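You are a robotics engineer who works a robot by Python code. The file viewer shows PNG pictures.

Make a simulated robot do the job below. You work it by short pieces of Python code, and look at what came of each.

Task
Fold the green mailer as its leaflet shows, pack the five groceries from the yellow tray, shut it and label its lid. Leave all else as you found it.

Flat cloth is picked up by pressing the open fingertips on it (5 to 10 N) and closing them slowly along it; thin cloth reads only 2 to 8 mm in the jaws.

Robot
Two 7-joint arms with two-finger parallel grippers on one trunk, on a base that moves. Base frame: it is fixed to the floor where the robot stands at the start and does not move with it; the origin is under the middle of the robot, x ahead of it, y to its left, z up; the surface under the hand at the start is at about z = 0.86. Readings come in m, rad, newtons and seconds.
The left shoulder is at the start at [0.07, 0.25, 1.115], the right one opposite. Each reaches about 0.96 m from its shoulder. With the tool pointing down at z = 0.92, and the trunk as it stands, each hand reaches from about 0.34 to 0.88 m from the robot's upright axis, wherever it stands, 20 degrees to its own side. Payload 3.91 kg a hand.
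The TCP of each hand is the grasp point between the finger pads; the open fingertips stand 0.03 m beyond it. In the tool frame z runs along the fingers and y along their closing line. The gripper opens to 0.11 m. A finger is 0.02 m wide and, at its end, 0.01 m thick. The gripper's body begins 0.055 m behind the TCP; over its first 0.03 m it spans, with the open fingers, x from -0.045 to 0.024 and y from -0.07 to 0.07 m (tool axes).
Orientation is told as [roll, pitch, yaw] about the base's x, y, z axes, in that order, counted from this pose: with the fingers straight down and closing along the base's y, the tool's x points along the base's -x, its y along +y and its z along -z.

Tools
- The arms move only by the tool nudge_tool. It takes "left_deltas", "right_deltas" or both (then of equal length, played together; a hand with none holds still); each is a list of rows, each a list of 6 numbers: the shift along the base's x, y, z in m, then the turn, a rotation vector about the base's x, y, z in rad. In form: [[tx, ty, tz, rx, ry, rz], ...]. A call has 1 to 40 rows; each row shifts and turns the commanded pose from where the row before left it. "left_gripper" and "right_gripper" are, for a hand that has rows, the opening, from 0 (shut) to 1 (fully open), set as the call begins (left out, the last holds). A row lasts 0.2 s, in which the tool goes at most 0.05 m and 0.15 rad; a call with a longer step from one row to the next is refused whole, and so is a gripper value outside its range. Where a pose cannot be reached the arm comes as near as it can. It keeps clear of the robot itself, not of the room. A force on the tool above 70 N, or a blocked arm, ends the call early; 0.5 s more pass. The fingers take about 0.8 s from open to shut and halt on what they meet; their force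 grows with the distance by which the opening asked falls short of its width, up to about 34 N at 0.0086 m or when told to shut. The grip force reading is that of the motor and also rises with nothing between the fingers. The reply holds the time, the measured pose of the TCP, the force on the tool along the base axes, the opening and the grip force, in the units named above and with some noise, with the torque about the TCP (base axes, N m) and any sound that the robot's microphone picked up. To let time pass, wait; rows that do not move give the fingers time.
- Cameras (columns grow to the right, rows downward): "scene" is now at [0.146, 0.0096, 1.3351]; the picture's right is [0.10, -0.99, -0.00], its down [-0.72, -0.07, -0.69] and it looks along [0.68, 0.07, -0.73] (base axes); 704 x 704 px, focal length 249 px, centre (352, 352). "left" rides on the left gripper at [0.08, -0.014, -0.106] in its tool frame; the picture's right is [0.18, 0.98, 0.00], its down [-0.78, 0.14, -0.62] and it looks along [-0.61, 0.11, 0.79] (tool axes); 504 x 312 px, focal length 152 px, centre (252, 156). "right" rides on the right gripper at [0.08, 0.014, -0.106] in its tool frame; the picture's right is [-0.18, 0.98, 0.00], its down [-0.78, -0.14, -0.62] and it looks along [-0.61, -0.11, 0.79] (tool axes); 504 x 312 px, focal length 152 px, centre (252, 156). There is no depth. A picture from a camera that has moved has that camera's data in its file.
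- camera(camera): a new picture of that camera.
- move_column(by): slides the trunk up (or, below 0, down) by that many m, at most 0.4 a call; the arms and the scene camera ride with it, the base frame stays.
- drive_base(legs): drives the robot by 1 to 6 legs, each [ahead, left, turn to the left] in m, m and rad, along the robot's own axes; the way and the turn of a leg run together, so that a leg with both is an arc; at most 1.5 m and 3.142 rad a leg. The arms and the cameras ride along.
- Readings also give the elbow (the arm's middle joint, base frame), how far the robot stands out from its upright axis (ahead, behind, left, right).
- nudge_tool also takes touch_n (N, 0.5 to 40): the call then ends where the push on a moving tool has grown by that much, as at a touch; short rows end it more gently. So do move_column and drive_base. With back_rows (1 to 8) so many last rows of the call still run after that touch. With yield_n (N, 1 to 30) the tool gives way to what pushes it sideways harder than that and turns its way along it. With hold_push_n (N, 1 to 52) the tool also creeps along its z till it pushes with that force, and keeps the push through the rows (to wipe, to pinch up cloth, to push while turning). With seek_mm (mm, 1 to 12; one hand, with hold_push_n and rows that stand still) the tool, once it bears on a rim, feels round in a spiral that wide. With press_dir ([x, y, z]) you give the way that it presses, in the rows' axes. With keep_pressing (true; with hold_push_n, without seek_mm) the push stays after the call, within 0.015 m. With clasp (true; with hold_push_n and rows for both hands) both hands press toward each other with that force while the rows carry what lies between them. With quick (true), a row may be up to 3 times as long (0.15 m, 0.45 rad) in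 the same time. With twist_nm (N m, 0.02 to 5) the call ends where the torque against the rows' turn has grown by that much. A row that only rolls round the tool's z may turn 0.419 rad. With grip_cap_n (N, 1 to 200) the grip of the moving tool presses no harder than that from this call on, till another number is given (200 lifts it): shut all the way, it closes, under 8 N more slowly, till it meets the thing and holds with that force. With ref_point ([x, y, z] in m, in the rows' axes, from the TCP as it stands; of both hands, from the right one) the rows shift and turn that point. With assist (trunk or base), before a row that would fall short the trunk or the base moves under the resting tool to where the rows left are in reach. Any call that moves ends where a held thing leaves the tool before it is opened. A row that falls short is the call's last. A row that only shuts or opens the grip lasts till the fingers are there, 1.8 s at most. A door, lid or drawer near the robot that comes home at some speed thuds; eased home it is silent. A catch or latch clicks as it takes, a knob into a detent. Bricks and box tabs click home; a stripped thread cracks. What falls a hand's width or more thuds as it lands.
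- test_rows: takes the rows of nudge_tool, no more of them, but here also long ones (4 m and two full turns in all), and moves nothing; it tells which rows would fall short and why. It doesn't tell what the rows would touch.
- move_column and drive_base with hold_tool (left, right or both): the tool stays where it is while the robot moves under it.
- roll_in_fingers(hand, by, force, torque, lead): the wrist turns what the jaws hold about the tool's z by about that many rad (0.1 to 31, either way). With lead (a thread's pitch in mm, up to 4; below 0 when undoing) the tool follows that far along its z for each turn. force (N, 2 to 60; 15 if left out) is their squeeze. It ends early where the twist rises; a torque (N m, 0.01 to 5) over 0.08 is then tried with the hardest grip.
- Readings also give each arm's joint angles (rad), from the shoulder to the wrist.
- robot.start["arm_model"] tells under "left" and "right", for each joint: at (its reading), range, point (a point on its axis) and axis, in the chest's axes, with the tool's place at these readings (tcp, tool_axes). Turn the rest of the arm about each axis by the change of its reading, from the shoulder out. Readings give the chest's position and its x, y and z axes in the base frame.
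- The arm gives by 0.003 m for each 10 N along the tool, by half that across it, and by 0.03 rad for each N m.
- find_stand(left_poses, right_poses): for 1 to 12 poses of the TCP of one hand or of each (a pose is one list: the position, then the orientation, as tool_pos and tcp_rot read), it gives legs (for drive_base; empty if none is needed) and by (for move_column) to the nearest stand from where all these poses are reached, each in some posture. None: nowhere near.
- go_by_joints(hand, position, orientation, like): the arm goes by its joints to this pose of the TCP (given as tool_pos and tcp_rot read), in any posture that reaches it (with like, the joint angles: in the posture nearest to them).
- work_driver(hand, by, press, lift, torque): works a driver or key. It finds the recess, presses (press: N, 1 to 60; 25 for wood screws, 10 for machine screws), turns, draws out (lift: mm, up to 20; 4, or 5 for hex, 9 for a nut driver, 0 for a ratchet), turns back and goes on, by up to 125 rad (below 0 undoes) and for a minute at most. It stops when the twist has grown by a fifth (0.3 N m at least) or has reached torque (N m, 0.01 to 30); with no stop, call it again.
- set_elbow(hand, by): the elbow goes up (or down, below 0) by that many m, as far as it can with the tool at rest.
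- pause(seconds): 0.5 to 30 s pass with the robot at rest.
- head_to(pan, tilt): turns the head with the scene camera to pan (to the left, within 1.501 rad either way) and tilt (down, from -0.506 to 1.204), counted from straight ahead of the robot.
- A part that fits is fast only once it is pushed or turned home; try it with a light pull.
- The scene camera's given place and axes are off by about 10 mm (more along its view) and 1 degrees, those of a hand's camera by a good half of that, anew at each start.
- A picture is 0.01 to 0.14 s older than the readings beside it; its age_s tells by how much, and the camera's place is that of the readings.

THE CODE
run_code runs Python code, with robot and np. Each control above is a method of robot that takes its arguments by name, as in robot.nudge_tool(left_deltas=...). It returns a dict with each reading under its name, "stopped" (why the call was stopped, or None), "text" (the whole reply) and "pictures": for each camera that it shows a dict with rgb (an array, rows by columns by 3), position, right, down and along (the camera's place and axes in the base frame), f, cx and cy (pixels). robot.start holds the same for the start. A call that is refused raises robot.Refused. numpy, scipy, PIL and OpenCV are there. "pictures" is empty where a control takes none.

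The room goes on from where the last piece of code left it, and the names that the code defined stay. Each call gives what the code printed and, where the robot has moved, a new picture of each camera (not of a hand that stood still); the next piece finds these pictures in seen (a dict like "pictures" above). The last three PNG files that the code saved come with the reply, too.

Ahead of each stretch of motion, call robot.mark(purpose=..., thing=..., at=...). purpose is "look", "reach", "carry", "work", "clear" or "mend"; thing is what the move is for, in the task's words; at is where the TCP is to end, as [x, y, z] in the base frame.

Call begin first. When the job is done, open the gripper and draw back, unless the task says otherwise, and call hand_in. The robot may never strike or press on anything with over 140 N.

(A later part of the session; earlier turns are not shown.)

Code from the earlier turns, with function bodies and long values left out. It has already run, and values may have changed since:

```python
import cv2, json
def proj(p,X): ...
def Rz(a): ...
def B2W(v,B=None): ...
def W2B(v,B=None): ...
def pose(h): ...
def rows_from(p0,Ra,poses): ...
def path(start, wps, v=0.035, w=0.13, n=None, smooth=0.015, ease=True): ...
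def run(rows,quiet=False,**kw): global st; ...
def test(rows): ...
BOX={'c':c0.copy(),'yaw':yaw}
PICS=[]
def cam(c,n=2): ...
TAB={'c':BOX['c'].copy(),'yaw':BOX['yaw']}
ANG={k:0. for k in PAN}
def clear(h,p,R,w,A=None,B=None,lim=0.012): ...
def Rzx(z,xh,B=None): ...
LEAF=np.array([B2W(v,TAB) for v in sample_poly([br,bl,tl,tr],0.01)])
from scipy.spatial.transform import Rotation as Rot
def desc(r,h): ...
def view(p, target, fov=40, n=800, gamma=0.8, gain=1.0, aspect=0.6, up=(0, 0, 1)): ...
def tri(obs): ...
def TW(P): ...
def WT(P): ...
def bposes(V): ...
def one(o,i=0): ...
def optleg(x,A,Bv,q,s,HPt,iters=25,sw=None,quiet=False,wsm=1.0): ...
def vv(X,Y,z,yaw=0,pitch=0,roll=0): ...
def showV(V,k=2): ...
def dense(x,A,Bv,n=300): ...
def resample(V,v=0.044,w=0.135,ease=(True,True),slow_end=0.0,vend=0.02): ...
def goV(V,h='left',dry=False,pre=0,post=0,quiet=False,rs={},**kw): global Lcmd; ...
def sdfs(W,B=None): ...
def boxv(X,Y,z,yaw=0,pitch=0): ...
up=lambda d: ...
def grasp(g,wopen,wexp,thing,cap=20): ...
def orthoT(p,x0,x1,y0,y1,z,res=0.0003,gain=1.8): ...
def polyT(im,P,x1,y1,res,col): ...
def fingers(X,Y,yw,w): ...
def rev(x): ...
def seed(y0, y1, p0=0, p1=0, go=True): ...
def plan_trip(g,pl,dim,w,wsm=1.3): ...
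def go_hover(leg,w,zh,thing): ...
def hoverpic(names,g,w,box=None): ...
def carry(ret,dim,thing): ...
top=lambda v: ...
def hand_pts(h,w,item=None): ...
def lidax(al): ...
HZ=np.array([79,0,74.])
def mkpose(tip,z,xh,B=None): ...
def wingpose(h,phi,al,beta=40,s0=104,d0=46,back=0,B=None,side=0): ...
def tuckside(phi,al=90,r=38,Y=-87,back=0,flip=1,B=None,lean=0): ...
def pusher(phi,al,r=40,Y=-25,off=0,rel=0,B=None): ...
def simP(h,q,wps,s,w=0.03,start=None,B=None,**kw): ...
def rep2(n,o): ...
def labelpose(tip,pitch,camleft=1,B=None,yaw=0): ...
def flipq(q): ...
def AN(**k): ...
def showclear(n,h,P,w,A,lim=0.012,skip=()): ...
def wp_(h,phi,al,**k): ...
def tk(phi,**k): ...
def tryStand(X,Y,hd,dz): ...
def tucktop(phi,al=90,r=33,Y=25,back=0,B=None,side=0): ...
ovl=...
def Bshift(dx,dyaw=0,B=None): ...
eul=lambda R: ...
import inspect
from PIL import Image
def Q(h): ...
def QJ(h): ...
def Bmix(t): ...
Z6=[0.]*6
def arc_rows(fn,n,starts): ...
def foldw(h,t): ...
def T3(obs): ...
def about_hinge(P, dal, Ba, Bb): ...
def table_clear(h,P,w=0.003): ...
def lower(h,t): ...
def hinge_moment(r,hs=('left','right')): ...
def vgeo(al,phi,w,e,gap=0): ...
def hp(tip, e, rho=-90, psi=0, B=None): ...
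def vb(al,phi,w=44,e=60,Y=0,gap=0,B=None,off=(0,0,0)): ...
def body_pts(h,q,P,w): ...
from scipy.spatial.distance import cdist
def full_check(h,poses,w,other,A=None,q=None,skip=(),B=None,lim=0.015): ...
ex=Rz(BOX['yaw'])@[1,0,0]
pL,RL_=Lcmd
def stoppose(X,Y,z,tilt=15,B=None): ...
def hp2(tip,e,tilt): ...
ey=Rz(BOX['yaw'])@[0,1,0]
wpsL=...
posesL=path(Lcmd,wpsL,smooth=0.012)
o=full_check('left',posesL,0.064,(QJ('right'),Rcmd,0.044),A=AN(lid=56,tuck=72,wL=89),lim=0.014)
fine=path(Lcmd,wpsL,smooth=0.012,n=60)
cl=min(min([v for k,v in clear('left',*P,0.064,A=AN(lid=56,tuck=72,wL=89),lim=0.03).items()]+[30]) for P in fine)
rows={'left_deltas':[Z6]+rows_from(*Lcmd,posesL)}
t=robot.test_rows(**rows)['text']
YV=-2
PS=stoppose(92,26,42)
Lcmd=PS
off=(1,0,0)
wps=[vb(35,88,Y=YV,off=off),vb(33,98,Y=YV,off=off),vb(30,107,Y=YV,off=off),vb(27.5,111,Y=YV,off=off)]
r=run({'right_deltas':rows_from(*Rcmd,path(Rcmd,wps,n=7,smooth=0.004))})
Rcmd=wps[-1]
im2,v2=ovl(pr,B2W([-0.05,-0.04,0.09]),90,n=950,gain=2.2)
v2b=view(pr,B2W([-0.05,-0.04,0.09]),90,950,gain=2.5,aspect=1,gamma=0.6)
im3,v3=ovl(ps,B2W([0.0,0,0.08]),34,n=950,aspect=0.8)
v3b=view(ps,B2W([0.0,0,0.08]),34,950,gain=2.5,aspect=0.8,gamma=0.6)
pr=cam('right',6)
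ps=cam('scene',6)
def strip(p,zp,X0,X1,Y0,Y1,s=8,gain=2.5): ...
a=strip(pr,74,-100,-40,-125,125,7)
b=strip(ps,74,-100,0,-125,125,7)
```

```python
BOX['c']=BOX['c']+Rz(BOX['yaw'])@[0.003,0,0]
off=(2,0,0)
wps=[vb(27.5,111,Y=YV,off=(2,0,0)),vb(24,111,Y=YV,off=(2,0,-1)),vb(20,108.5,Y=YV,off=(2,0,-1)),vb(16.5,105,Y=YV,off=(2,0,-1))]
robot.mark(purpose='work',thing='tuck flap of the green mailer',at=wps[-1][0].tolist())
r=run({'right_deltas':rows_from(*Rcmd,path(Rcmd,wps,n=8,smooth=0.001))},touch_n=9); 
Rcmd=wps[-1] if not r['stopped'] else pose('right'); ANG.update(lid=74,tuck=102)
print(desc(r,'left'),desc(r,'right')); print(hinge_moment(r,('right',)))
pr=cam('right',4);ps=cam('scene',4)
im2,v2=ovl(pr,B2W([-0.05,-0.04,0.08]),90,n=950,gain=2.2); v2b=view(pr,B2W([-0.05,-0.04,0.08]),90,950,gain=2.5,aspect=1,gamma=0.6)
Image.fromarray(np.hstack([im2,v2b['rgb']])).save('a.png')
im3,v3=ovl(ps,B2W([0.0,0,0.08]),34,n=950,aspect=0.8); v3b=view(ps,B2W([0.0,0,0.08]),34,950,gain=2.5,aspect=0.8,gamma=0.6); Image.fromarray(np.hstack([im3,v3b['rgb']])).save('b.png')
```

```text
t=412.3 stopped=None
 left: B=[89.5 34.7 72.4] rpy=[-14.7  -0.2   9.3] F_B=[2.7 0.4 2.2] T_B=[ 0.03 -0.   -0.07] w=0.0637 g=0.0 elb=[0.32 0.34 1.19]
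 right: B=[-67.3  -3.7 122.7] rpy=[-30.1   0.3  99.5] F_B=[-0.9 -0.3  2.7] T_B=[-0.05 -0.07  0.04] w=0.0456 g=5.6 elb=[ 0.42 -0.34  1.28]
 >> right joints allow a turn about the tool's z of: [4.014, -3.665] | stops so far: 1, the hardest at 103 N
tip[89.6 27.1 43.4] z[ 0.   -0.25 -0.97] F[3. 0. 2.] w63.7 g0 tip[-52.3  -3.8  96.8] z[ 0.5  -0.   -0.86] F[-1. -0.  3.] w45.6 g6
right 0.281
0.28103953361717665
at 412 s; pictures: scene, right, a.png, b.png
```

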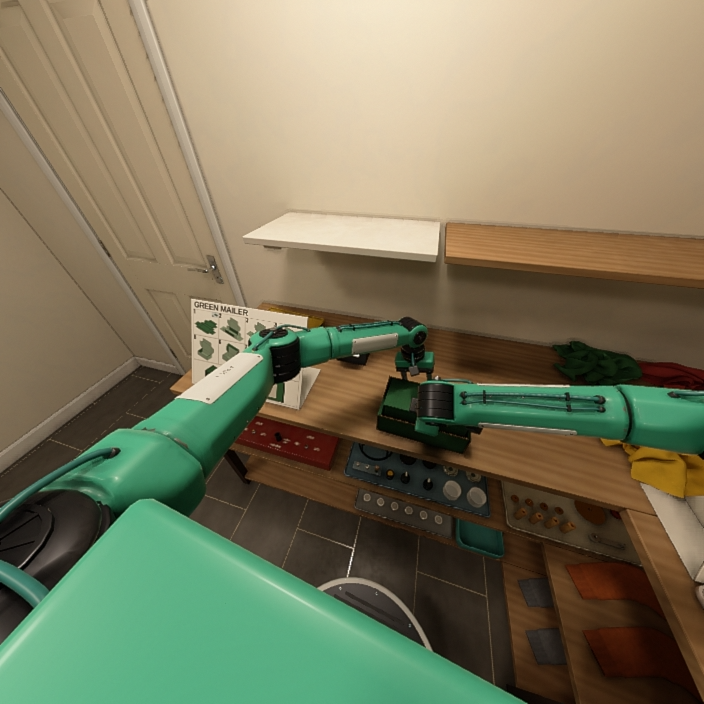

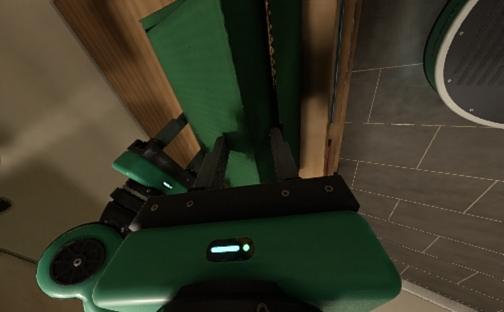

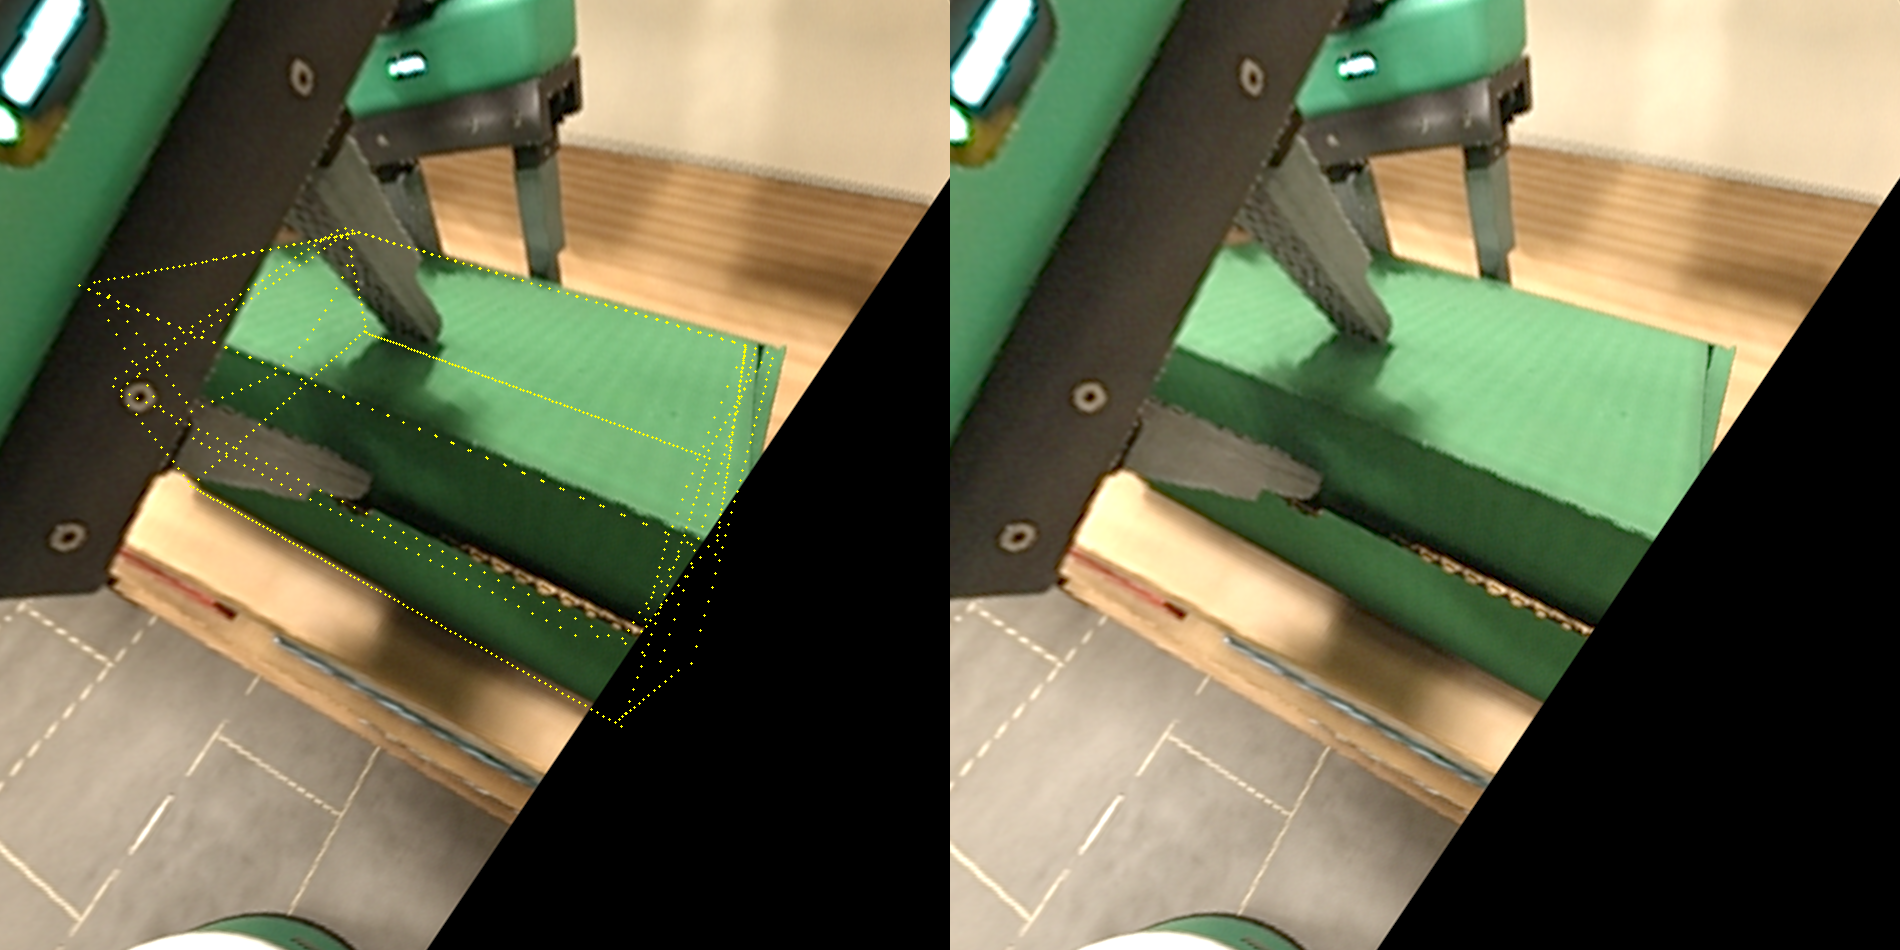

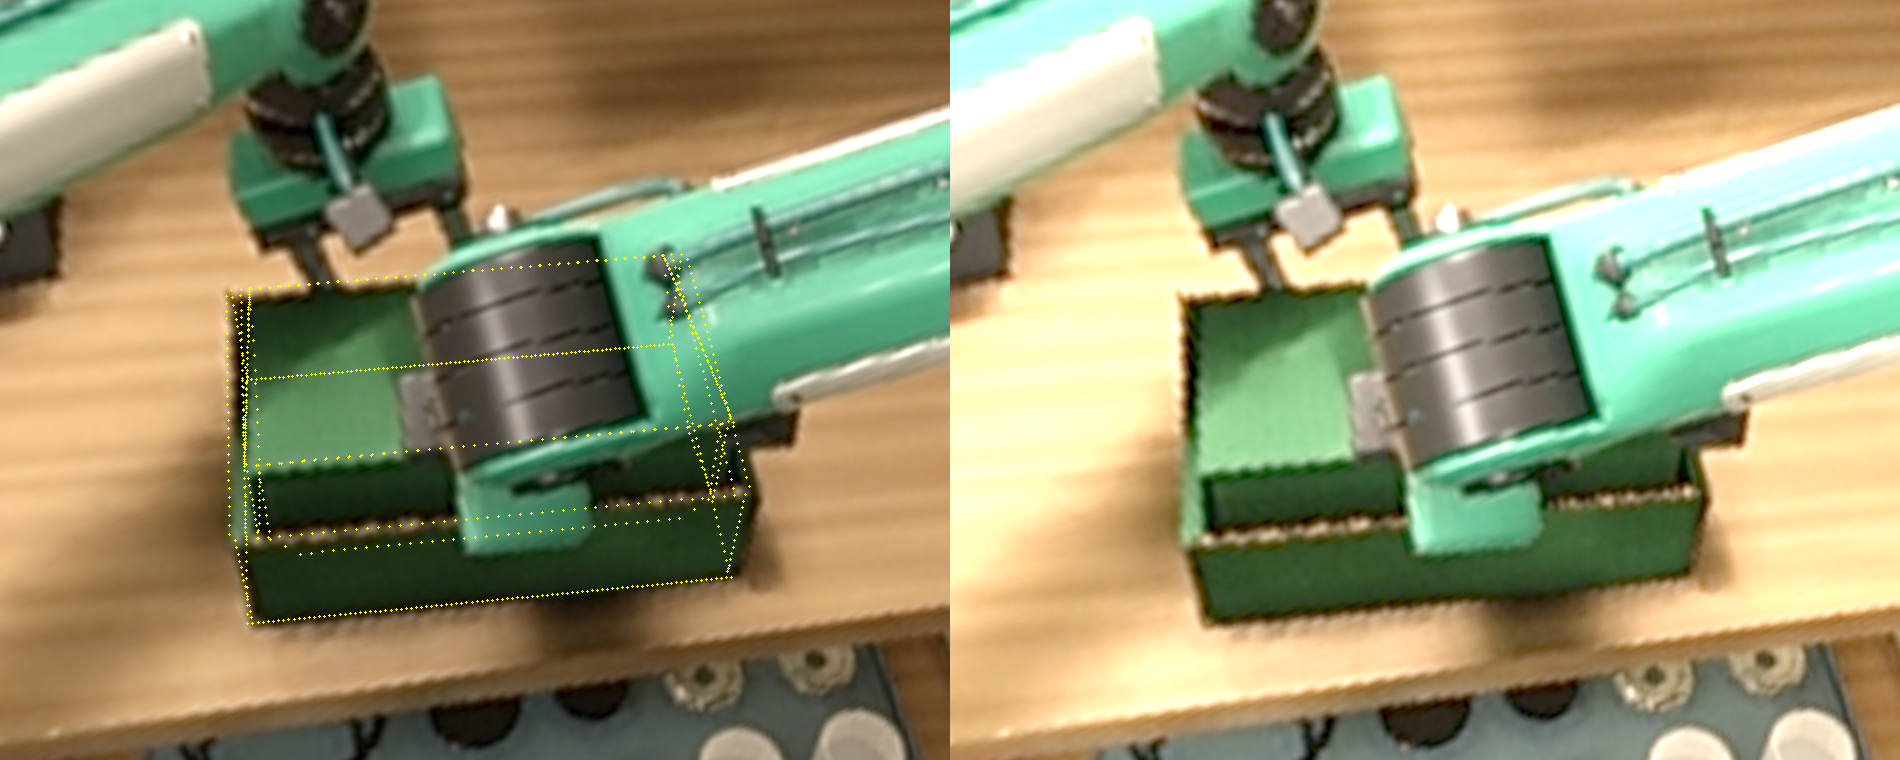

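```python
c60=np.array([np.sin(np.radians(60)),0,np.cos(np.radians(60))])
tipc=(W2B(Rcmd[0]+0.03*Rcmd[1][:,2]))*1000; U0=tipc+22*c60; print(tipc.round(1),U0.round(1))
def pressU(dal,w=80):
    M=Rot.from_rotvec([0,-np.radians(dal),0]).as_matrix(); U=HZ+M@(U0-HZ)
    return hp(U-w/2*c60,60),U
wps=[pressU(d)[0] for d in (0,4,8,12,15,17,18.5)]
print([pressU(d)[1].round(1) for d in (0,8,16,18.5)])
poses=path(Rcmd,wps[:1],n=3,ease=False)+wps[1:]
robot.mark(purpose='work',thing='lid of the green mailer',at=wps[-1][0].tolist())
r=run({'right_deltas':rows_from(*Rcmd,poses)},right_gripper=0.727,touch_n=12)
Rcmd=wps[-1] if not r['stopped'] else pose('right'); ANG.update(lid=90,tuck=90)
print(desc(r,'left'),desc(r,'right')); print(hinge_moment(r,('right',)))
pr=cam('right',4);ps=cam('scene',4);pl=cam('left',4)
im2,v2=ovl(pr,B2W([-0.03,-0.02,0.07]),100,n=950,gain=2.2); v2b=view(pr,B2W([-0.03,-0.02,0.07]),100,950,gain=2.5,aspect=1,gamma=0.6)
Image.fromarray(np.hstack([im2,v2b['rgb']])).save('a.png')
im3,v3=ovl(ps,B2W([0.0,0,0.08]),34,n=950,aspect=0.8); v3b=view(ps,B2W([0.0,0,0.08]),34,950,gain=2.5,aspect=0.8,gamma=0.6); Image.fromarray(np.hstack([im3,v3b['rgb']])).save('b.png')
```

```text
[-50.9  -2.   97. ] [-31.8  -2.  108. ]
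[array([-31.8,  -2. , 108. ]), array([-35.5,  -2. ,  92.2]), array([-36.9,  -2. ,  76.1]), array([-36.9,  -2. ,  71.1])]
t=414.9 stopped=None
 left: B=[88.4 34.6 74. ] rpy=[-14.7  -0.1   9.5] F_B=[1.8 0.2 0.7] T_B=[-0.01 -0.03  0.02] w=0.0637 g=0.1 elb=[0.32 0.34 1.19]
 right: B=[-87.7  -1.5  78.7] rpy=[-30.4   0.1  99.5] F_B=[ 1.5 -0.2  6.3] T_B=[ 0.   -0.29 -0.03] w=0.08 g=1.1 elb=[ 0.42 -0.33  1.25]
 >> right joints allow a turn about the tool's z of: [4.014, -3.665] | stops so far: 1, the hardest at 103 N
tip[88.5 27.  45. ] z[ 0.   -0.25 -0.97] F[2. 0. 1.] w63.7 g0 tip[-72.5  -1.6  52.9] z[ 0.51 -0.   -0.86] F[ 1. -0.  6.] w80.0 g1
right 0.763
0.7626760412973355
at 415 s; pictures: scene, right, a.png, b.png
```

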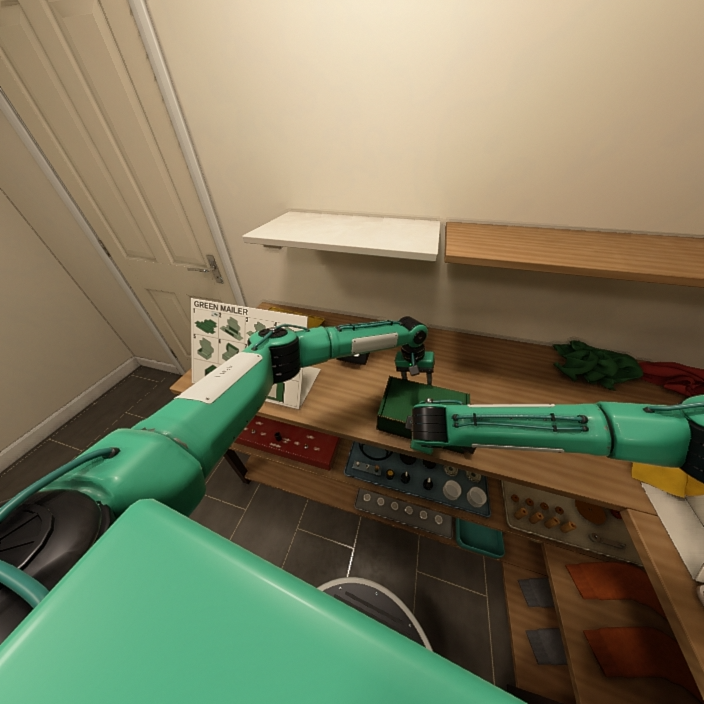

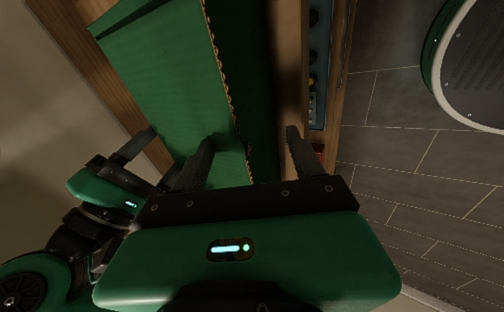

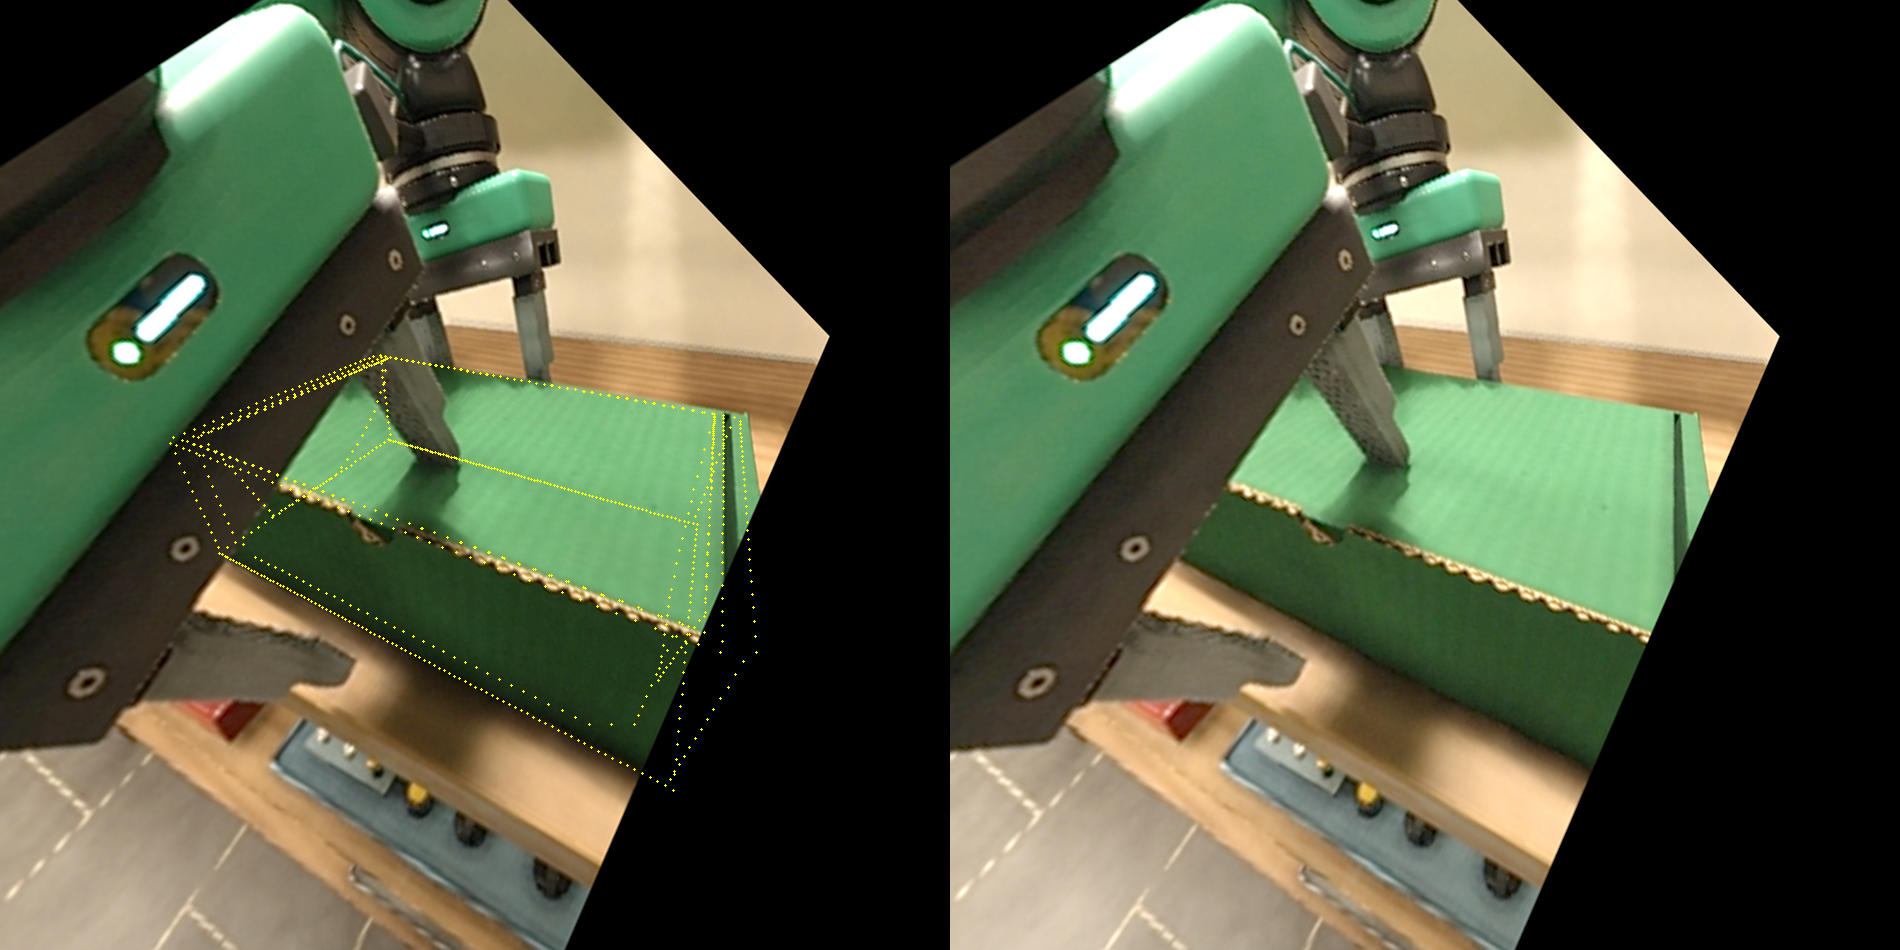

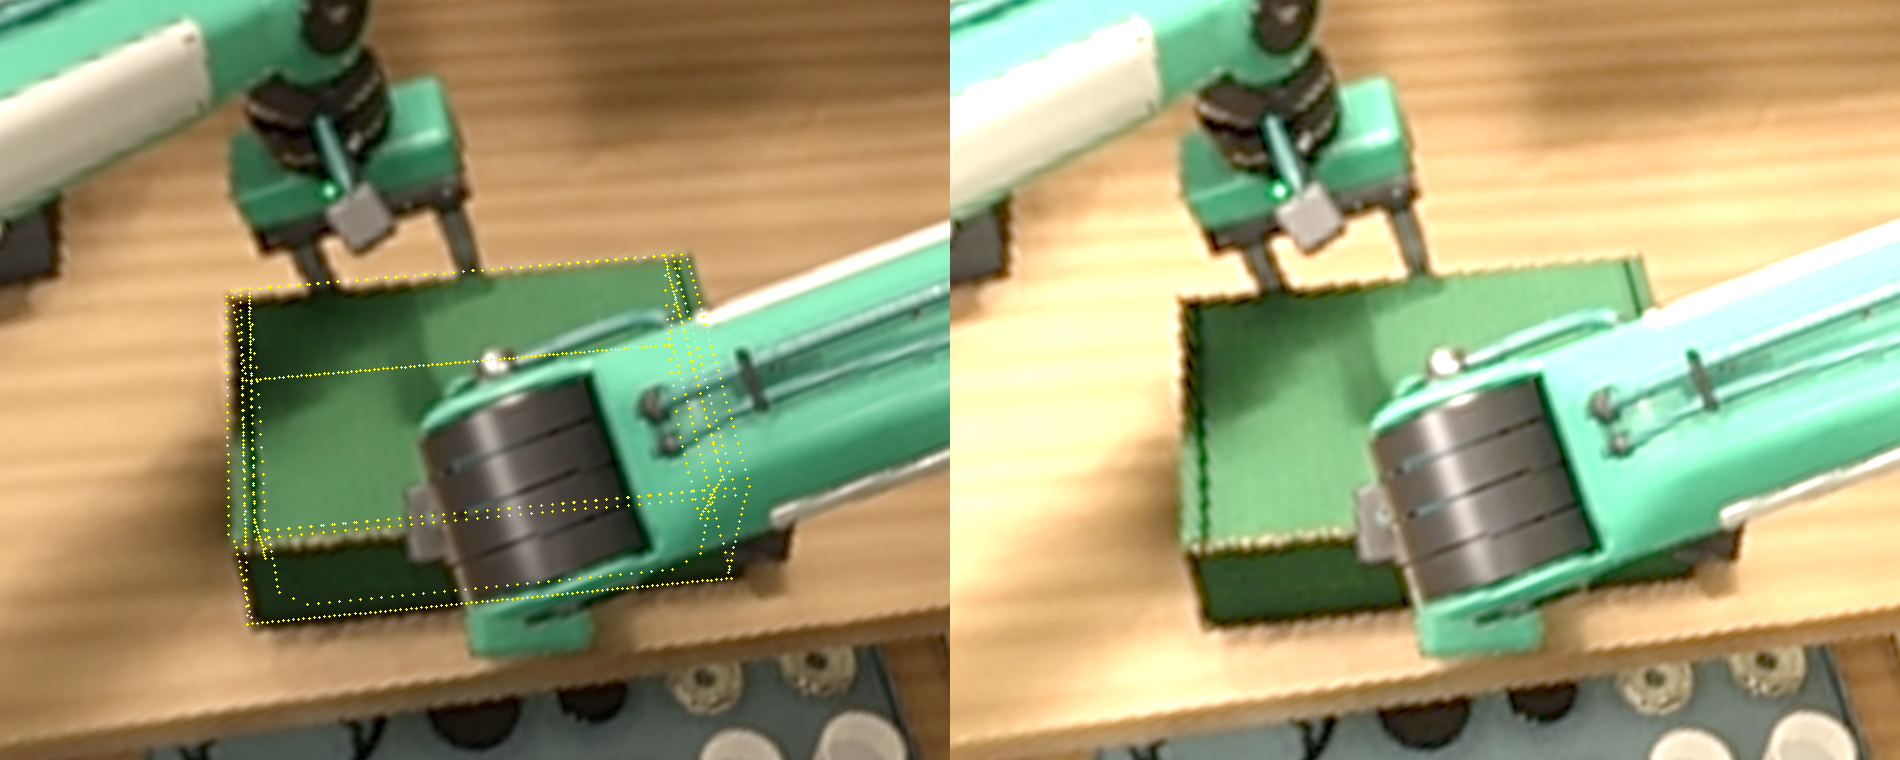

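```python
pls=[p for p in PICS if p['name']=='left']; print([p['t'] for p in pls[-10:]])
def getp(name,t): return [p for p in PICS if p['name']==name and abs(p['t']-t)<0.15][-1]
lA=getp('left',391.5); lB=getp('left',407.7); lC=getp('left',414.9); sA=getp('scene',395.2)
tg=TW([0.12,0.31,0.055]) if 'TW' in globals() else None
vA=view(lA,tg,26,900,gain=1.1,aspect=0.75); vB=view(lB,tg,50,900,gain=1.3,aspect=0.75); vS=view(sA,tg,14,900,gain=1.2,aspect=0.75); vC=view(lC,tg,50,900,gain=1.3,aspect=0.75)
Image.fromarray(np.vstack([np.hstack([vA['rgb'],vB['rgb']]),np.hstack([vS['rgb'],vC['rgb']])])).save('a.png')
for p in(lA,lB,lC,sA): print((WT(p['position'])*1000).round())
```

```text
[386.4, 387.7, 391.5, 391.5, 394.6, 395.2, 401.9, 407.7, 410.4, 414.9]
[-163.  117.  193.]
[-35.  93. 186.]
[-49.  85. 168.]
[-543.  109.  677.]
at 415 s; pictures: a.png
```

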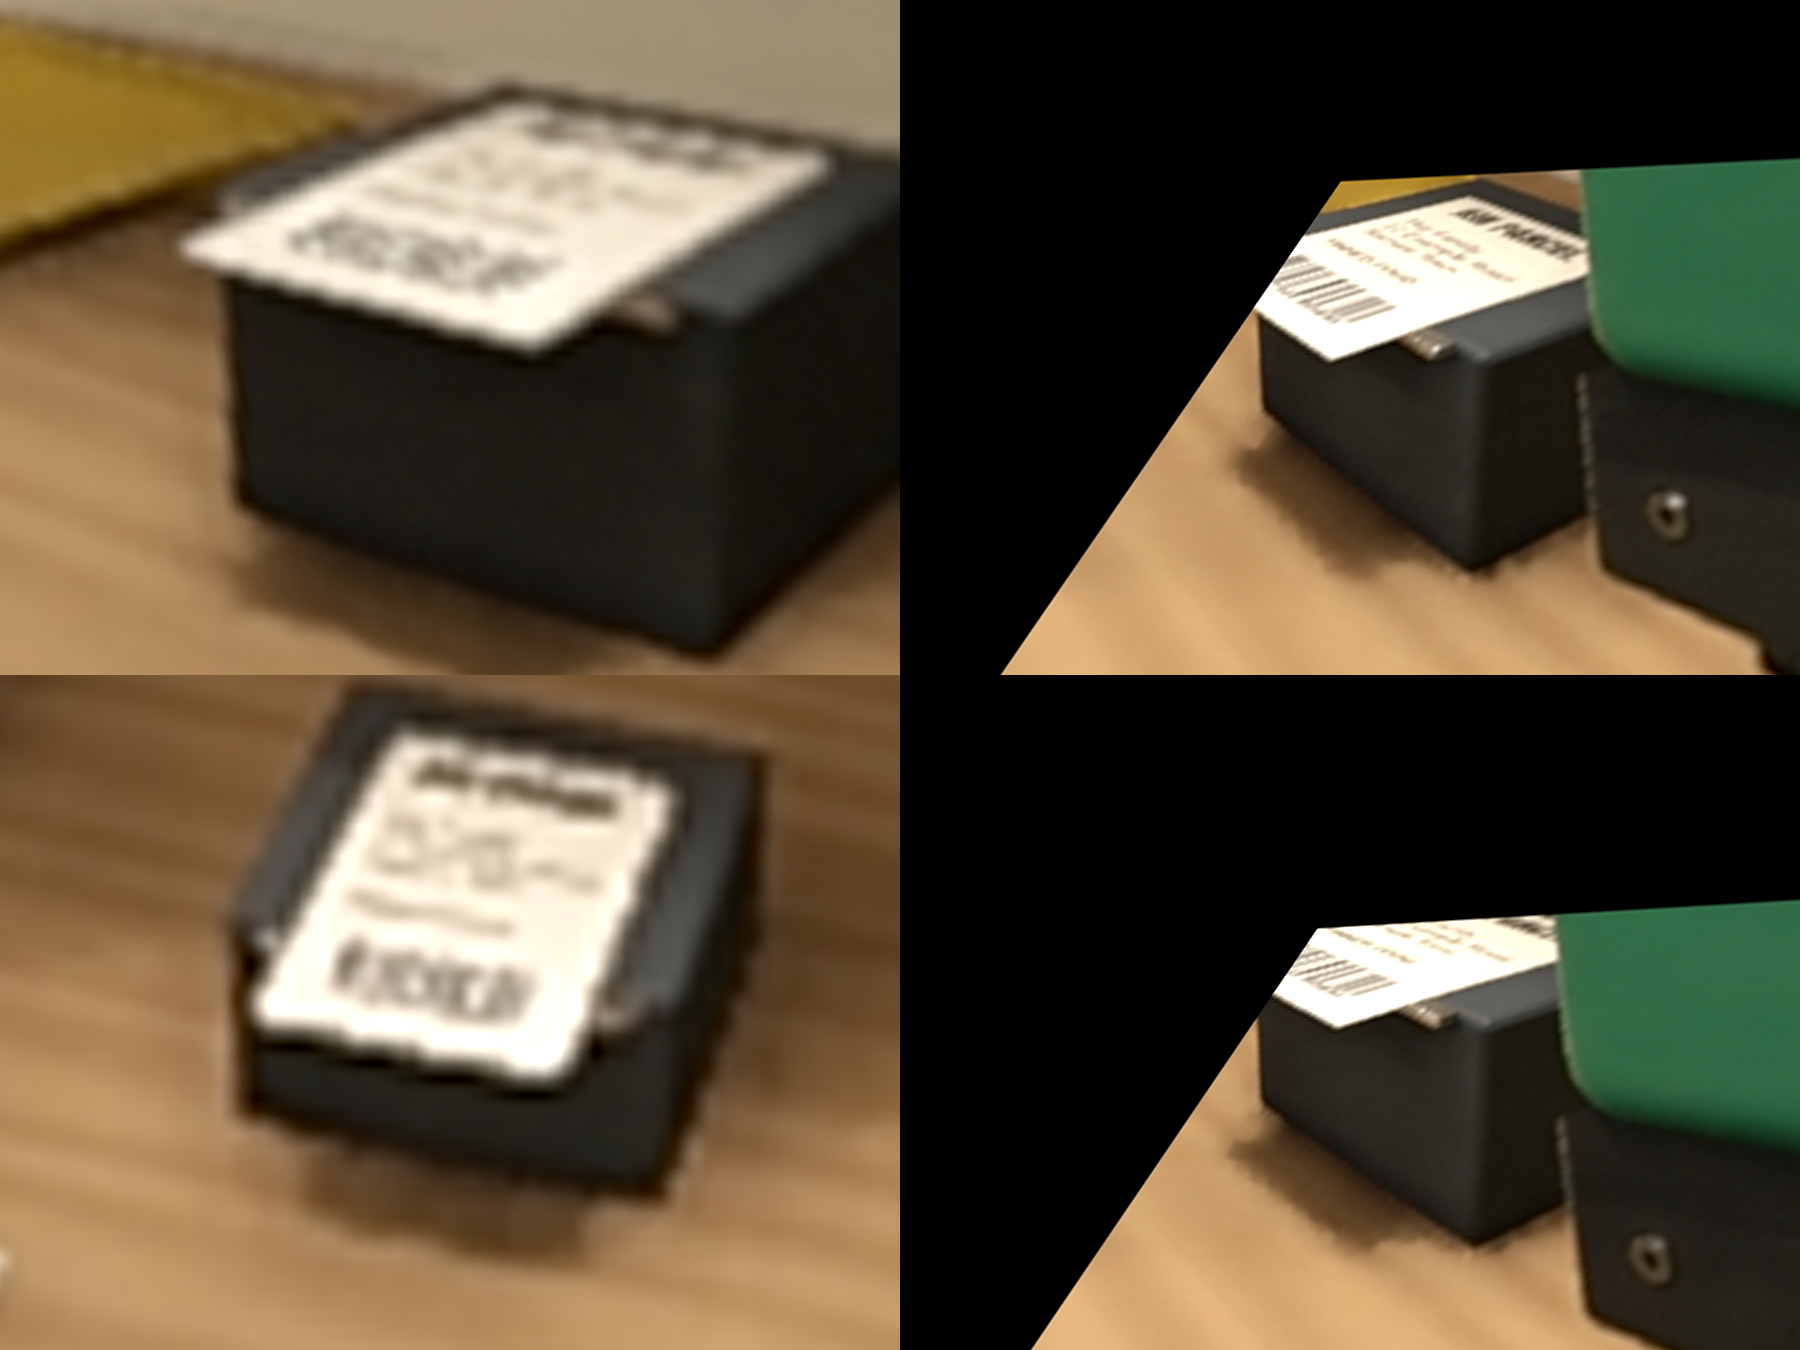

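```python
def T3T(n,obs): 
    X=tri(obs); print(n,(WT(X)*1000).round(1),[ (proj(p,X)-[u,v]).round(0) for p,u,v in obs]); return X
LFR=T3T('label front right',[(vA,535,355),(vB,1336-900,360),(vS,565,1088-675),(vC,1339-900,1028-675)])
LFL=T3T('label front left',[(vA,176,254),(vS,248,1025-675)])
LBL=T3T('label back left',[(vA,515,101),(vS,398,730-675),(vB,1471-900,195)])
LBR=T3T('label back right',[(vA,838,155),(vS,678,783-675)])
DFR=T3T('disp top front right',[(vA,728,322),(vB,1480-900,362),(vC,1481-900,1032-675),(vS,690,1020-675)])
DFRb=T3T('disp bottom front right',[(vA,712,660),(vB,1478-900,572),(vC,1480-900,1245-675),(vS,665,1195-675)])
DFLb=T3T('disp bottom front left',[(vA,238,503),(vB,1264-900,408),(vC,1264-900,1102-675),(vS,238,1112-675)])
BAR=T3T('peel bar right end',[(vA,672,322),(vB,1440-900,352),(vC,1442-900,1022-675)])
print(np.linalg.norm(LFR-LFL),np.linalg.norm(LFL-LBL),np.linalg.norm(LFR-LBR))
# the leaflet again
sL=cam('scene',1)
lp=[p for p in PICS if p['name']=='left']
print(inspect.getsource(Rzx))
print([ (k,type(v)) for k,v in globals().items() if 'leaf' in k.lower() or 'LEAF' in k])
```

```text
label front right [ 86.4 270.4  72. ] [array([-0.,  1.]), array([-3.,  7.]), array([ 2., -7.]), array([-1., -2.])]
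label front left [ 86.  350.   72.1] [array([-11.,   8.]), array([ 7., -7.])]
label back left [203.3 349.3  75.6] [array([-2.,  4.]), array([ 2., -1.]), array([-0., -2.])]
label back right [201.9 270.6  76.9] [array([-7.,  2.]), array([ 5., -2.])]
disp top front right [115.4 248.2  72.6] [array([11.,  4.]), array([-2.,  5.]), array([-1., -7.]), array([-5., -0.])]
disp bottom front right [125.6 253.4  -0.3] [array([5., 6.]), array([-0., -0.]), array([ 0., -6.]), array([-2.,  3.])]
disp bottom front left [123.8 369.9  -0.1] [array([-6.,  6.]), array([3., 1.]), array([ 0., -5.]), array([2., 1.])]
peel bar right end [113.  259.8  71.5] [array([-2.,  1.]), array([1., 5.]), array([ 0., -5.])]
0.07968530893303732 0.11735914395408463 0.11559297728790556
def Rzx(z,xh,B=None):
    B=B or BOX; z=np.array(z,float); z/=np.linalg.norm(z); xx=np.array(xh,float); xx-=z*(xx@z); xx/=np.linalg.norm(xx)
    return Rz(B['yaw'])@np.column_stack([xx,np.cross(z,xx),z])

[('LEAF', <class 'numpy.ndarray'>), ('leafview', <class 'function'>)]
at 415 s; pictures: none, as the robot has not moved
```

```python
print(LEAF.shape)
best=sorted([p for p in PICS if p.get('name') in('left','scene','right')],key=lambda p:np.linalg.norm(np.array(p['position'])-TW([-0.09,0.6,0.08])))
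cands=[]
for p in PICS:
    c=TW([-0.09,0.52,0.08]); d=c-np.array(p['position']); z=d@p['along']
    if z>0.05:
        u=proj(p,c); H,W=np.asarray(p['rgb']).shape[:2]
        if 10<u[0]<W-10 and 10<u[1]<(H-10 if H>400 else 170):
            n=Rz(TAB['yaw'])@np.array([-0.865,0,0.5]); cosv=-(d@n)/np.linalg.norm(d)
            cands.append((p['f']/z*np.sqrt(max(cosv,0)),p.get('name'),p.get('t'),p))
cands.sort(key=lambda c:-c[0]); print([(round(c[0]),c[1],c[2]) for c in cands[:8]])
v=view(cands[0][3],TW([-0.075,0.56,0.10]),2*np.degrees(np.arctan(0.2/np.linalg.norm(TW([-0.075,0.56,0.10])-cands[0][3]['position']))),1500,gain=1.2,aspect=0.8)
Image.fromarray(v['rgb']).save('a.png')
```

```text
(2970, 3)
[(554, 'left', 282.1), (550, 'left', 289.7), (370, 'scene', 74.0), (370, 'scene', 31.8), (370, 'scene', 26.6), (369, 'scene', 34.4), (369, 'scene', 45.4), (369, 'scene', 40.5)]
at 415 s; pictures: a.png
```

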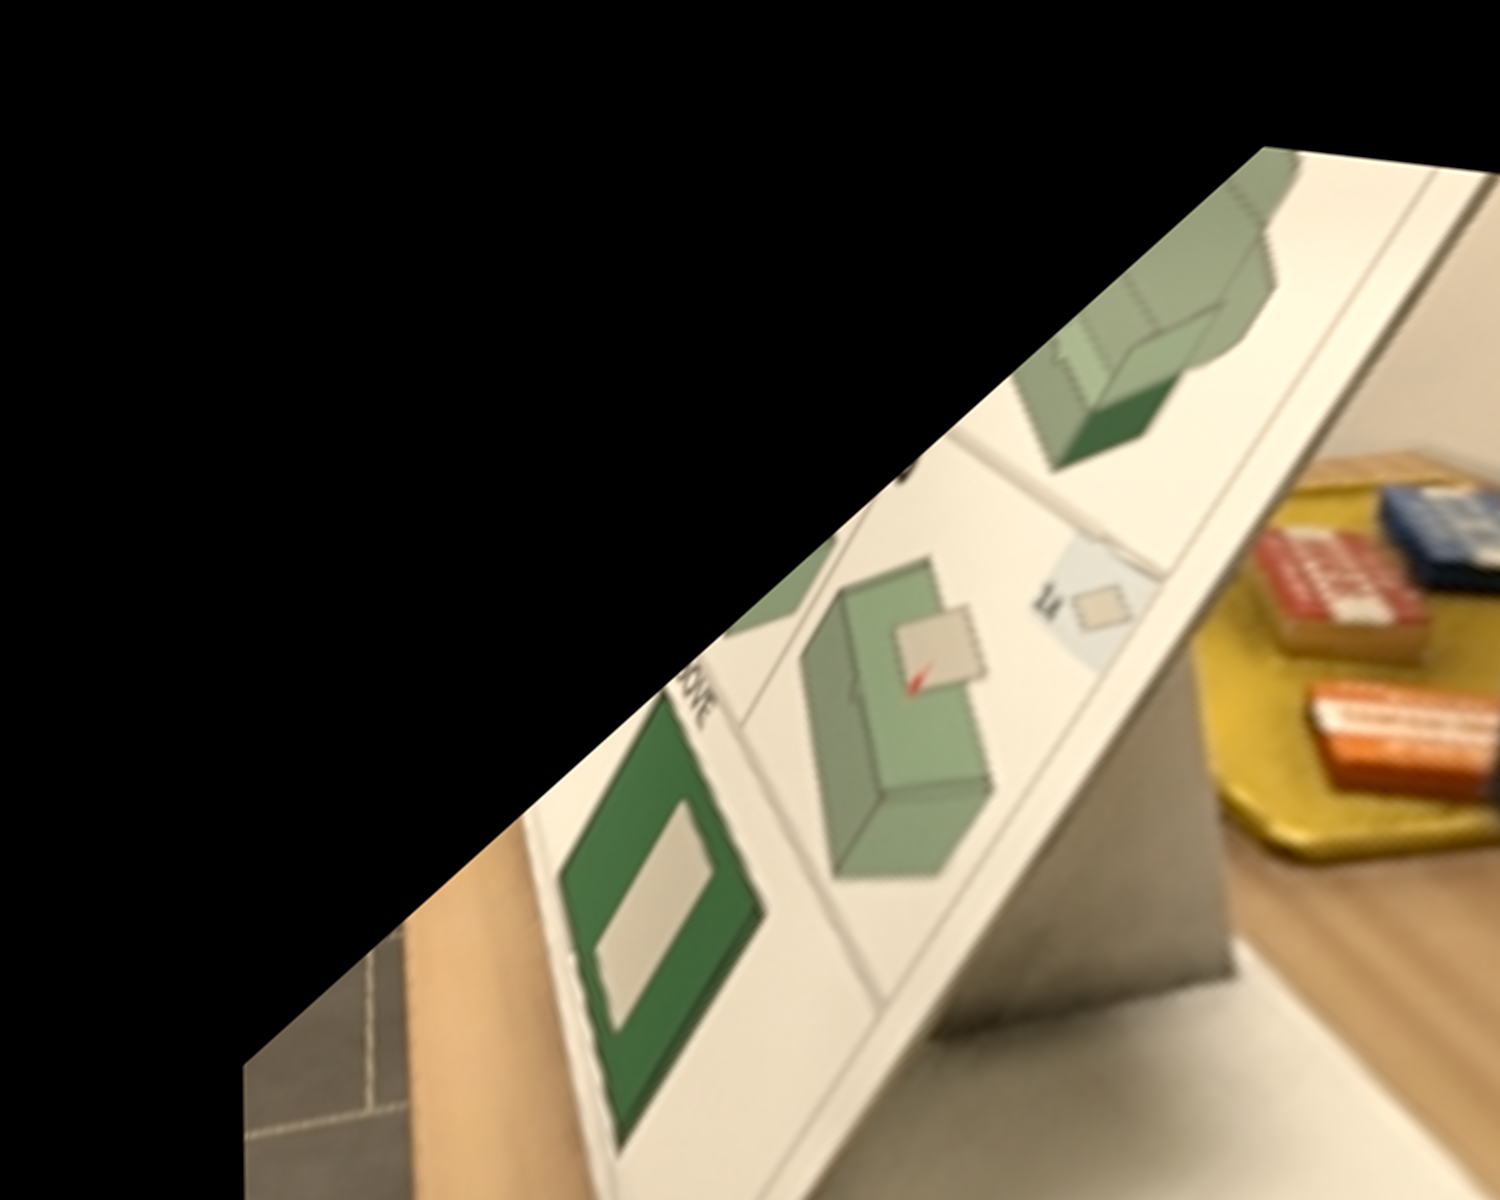

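```python
EP,PSI=10,12
def lp(tip,e=EP,psi=PSI,rho=90,B=None): return hp(tip,e,rho,psi,B or TAB)
GRIP=np.array([104,310,72.]); axl=Rz(np.radians(PSI))@[np.cos(np.radians(EP)),0,-np.sin(np.radians(EP))]
PRE=GRIP-42*axl; print(PRE)
wpsL=[stoppose(101,42,98),lp((48,165,140),70,3,22),lp((42,255,122),40,9,62),lp((42,295,88),15,12,90),lp(PRE)]
posesL=path(Lcmd,wpsL); n=len(posesL); print(n)
pR,RR_=Rcmd
wpsR=[(pR+[0,0,0.05]-0.012*ex,RR_),hp((-55,-30,140),64),hp((20,-100,155),75)]
posesR=path(Rcmd,wpsR,n=n)
oR=full_check('right',posesR,0.08,(QJ('left'),Lcmd,0.064),lim=0.015)
o=full_check('left',posesL,0.03,(oR['q'][-1],posesR[-1],0.08),lim=0.015)
dd=[]
for i in range(n):
    Wl,rl=body_pts('left',o['q'][i],posesL[i],0.03); Wr,rr=body_pts('right',oR['q'][i],posesR[i],0.08); dd.append(round((cdist(Wr,Wl)-rr[:,None]-rl[None]).min()*1000))
print(dd)
q1=o['q'][-1]
o2=full_check('left',path(posesL[-1],[lp(GRIP)],n=3),0.03,(oR['q'][-1],posesR[-1],0.08),q=q1)
# carry
PL=hp((-40,-21,88),12,90,PSI)
wps=[lp(GRIP+[-15,0,25]),lp(GRIP+[-60,-30,50]),lp((-40,150,125)),hp((-45,-15,115),12,90,PSI),PL]
o3=full_check('left',path(lp(GRIP),wps),0.002,(oR['q'][-1],posesR[-1],0.0),q=o2['q'][-1])
print(o3['q'].round(1)[::3])
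test({'left_deltas':rows_from(*Lcmd,posesL),'right_deltas':rows_from(*Rcmd,posesR)})
```

```text
[ 63.5419 301.4004  79.2932]
19
  right      swd 0.47-0.56 q [ 1.6  0.5 -1.8  1.6  1.3 -1.2 -0.4]  | lim 0.59 j 4 err 0.0 swivel -80 -79 elbow z 0.39 0.45 n 19
   other arm 35 @ 6 table 33 @ 0 {'f-:lid': (2, 0)}
  left       swd 0.52-0.69 q [ 1.4  0.6 -2.2  1.6 -0.2 -1.4  0.7] hand:leaf 33@18 hand:disp 22@18 | lim 0.36 j 3 err 0.0 swivel 98 63 elbow z 0.33 0.41 n 19
   other arm 63 @ 1 table 24 @ 18 {'f+:K': (3, 0), 'f-:K': (3, 0), 'F+:K': (2, 0), 'F-:K': (12, 0), 'f+:lid': (3, 0), 'f-:lid': (3, 0), 'F+:lid': (2, 0), 'F-:lid': (12, 0)}
[44, 62, 59, 55, 63, 76, 70, 74, 72, 80, 93, 117, 138, 147, 159, 174, 196, 223, 239]
  left       swd 0.57-0.60 q [ 1.4  0.6 -2.2  1.5 -0.2 -1.3  0.7] hand:leaf 30@0 hand:disp -17@2 | lim 0.36 j 3 err 0.0 swivel 62 61 elbow z 0.36 0.37 n 3
   other arm 242 @ 0 table 17 @ 2 {}
  left       swd 0.50-0.58 q [ 1.2  0.1 -2.1  1.7 -0.  -1.9  0.6] hand:leaf 27@0 hand:disp 9@0 | lim 0.09 j 6 err 0.0 swivel 62 84 elbow z 0.3 0.39 n 13
   other arm 26 @ 10 table 32 @ 0 {'house:eFL': (1, 5), 'house:sL': (-2, 4), 'house:pL': (-2, 4), 'house:iL': (-1, 4), 'house:F': (0, 5), 'body:lid': (-6, 5), 'house:lid': (-2, 4), 'house:tuck': (-2, 5), 'body:eFL': (-3, 6), 'body:wL': (-6, 5), 'house:wL': (-2, 4), 'body:sL': (-6, 5), 'body:pL': (-6, 5), 'body:iL': (-6, 5), 'body:F': (-4, 6), 'body:tuck': (-6, 6), 'f-:F': (14, 12), 'F-:F': (5, 12), 'f+:lid': (14, 12), 'f-:lid': (2, 12), 'F-:lid': (1, 12), 'f-:tuck': (10, 12), 'F-:tuck': (2, 12)}
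[[ 1.4  0.6 -2.2  1.5 -0.2 -1.3  0.7]
 [ 1.4  0.6 -2.2  1.8 -0.1 -1.5  0.6]
 [ 1.4  0.4 -2.1  1.8 -0.1 -1.8  0.6]
 [ 1.3  0.2 -2.1  1.8 -0.  -1.9  0.6]
 [ 1.2  0.1 -2.1  1.7 -0.  -1.9  0.6]]
{'left_deltas': 19, 'right_deltas': 19} every row is in reach
at 415 s; pictures: scene
```

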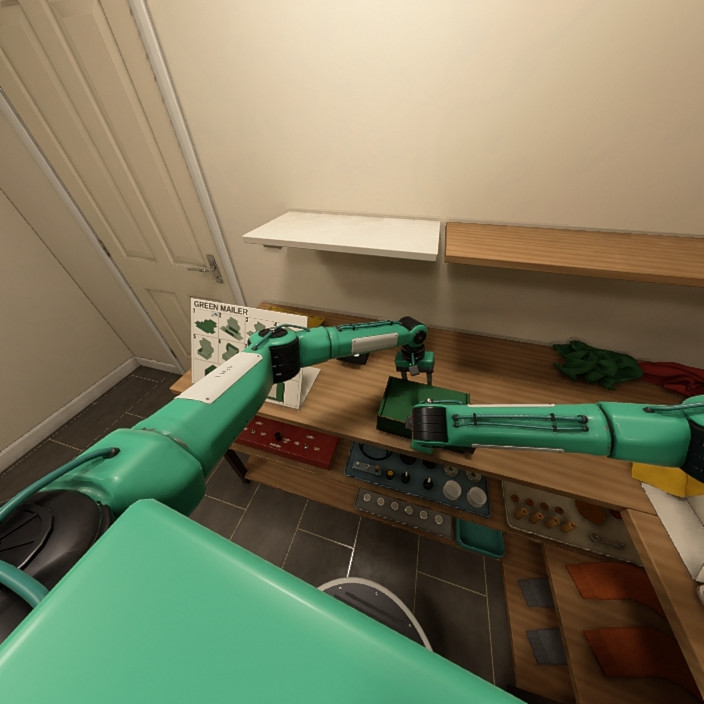

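```python
EP,PSI=10,6
def lp(tip,e=None,psi=None,rho=90,B=None): return hp(tip,EP if e is None else e,rho,PSI if psi is None else psi,B or TAB)
GRIP=np.array([104,305,72.]); axl=Rz(np.radians(PSI))@[np.cos(np.radians(EP)),0,-np.sin(np.radians(EP))]
PRE=GRIP-38*axl; print(PRE)
wpsL=[stoppose(101,42,98),lp((48,165,140),70,2,22),lp((46,250,122),40,4,62),lp((48,292,88),15,6,90),lp(PRE)]
posesL=path(Lcmd,wpsL); n=len(posesL); posesR=path(Rcmd,wpsR,n=n)
oR=full_check('right',posesR,0.08,(QJ('left'),Lcmd,0.064),lim=0.015)
o=full_check('left',posesL,0.03,(oR['q'][-1],posesR[-1],0.08),lim=0.015)
o2=full_check('left',path(posesL[-1],[lp(GRIP)],n=3),0.03,(oR['q'][-1],posesR[-1],0.08),q=o['q'][-1])
rows={'left_deltas':rows_from(*Lcmd,posesL),'right_deltas':rows_from(*Rcmd,posesR)}; t=robot.test_rows(**rows)['text']; print(t)
if o['c']['hand:leaf'].min()>0.017 and o['c']['arm:leaf'].min()>0.03 and 'every row' in t:
    robot.mark(purpose='reach',thing='label',at=posesL[-1][0].tolist())
    r=run(rows,left_gripper=0.28); Lcmd=posesL[-1]; Rcmd=posesR[-1]
    print((WT(np.array(r['left_tool_pos'])+0.03*pose('left')[1][:,2])*1000).round(1),desc(r,'right'))
    pr=cam('right',4);ps=cam('scene',4);pl=cam('left',4)
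    vL=view(pl,TW([0.11,0.31,0.07]),75,950,gain=1.2,aspect=0.8); im2,v2=ovl(pr,B2W([0,0,0.07]),110,n=950,gain=1.6,aspect=0.8,only=['base','lid','F','K'])
    Image.fromarray(np.hstack([vL['rgb'],im2])).save('a.png')
    v3=view(ps,TW([-0.03,0.14,0.07]),50,1500,gain=1.4,aspect=0.6); Image.fromarray(v3['rgb']).save('b.png')
```

```text
[ 66.7823 301.0883  78.5986]
  right      swd 0.47-0.56 q [ 1.6  0.5 -1.8  1.6  1.3 -1.2 -0.4]  | lim 0.59 j 4 err 0.0 swivel -80 -79 elbow z 0.39 0.45 n 20
   other arm 35 @ 6 table 33 @ 0 {'f-:lid': (2, 0)}
  left       swd 0.52-0.69 q [ 1.3  0.7 -2.2  1.6 -0.3 -1.3  0.7] hand:leaf 18@19 hand:disp 20@19 | lim 0.41 j 3 err 0.0 swivel 98 65 elbow z 0.33 0.41 n 20
   other arm 63 @ 1 table 23 @ 19 {'f+:K': (3, 0), 'f-:K': (3, 0), 'F+:K': (2, 0), 'F-:K': (12, 0), 'f+:lid': (3, 0), 'f-:lid': (3, 0), 'F+:lid': (2, 0), 'F-:lid': (12, 0)}
  left       swd 0.57-0.59 q [ 1.3  0.6 -2.1  1.5 -0.3 -1.2  0.7] hand:leaf 19@2 hand:disp -16@2 | lim 0.42 j 3 err 0.0 swivel 65 64 elbow z 0.35 0.36 n 3
   other arm 260 @ 0 table 17 @ 2 {}
every row is in reach
t=419.4 stopped=None
 left: B=[ 82.2 272.   84.3] rpy=[ 80.   -0.2 -71.8] F_B=[ 0.9  0.8 -0.2] T_B=[ 0.   -0.03  0.  ] w=0.0306 g=0.1 elb=[0.24 0.49 1.23]
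 right: B=[ 11.7 -98.8 183.5] rpy=[-14.6   0.3  99.7] F_B=[0.2 1.2 0.6] T_B=[0.   0.03 0.  ] w=0.0795 g=0.0 elb=[ 0.41 -0.4   1.31]
 >> left joints allow a turn about the tool's z of: [3.84, -4.538] | right joints allow a turn about the tool's z of: [3.491, -2.618] | stops so far: 1, the hardest at 103 N
[ 66.4 302.5  79.1] tip[ 19.2 -98.9 154.5] z[ 0.25 -0.   -0.97] F[0. 1. 1.] w79.5 g0
at 419 s; pictures: scene, right, left, a.png, b.png
```

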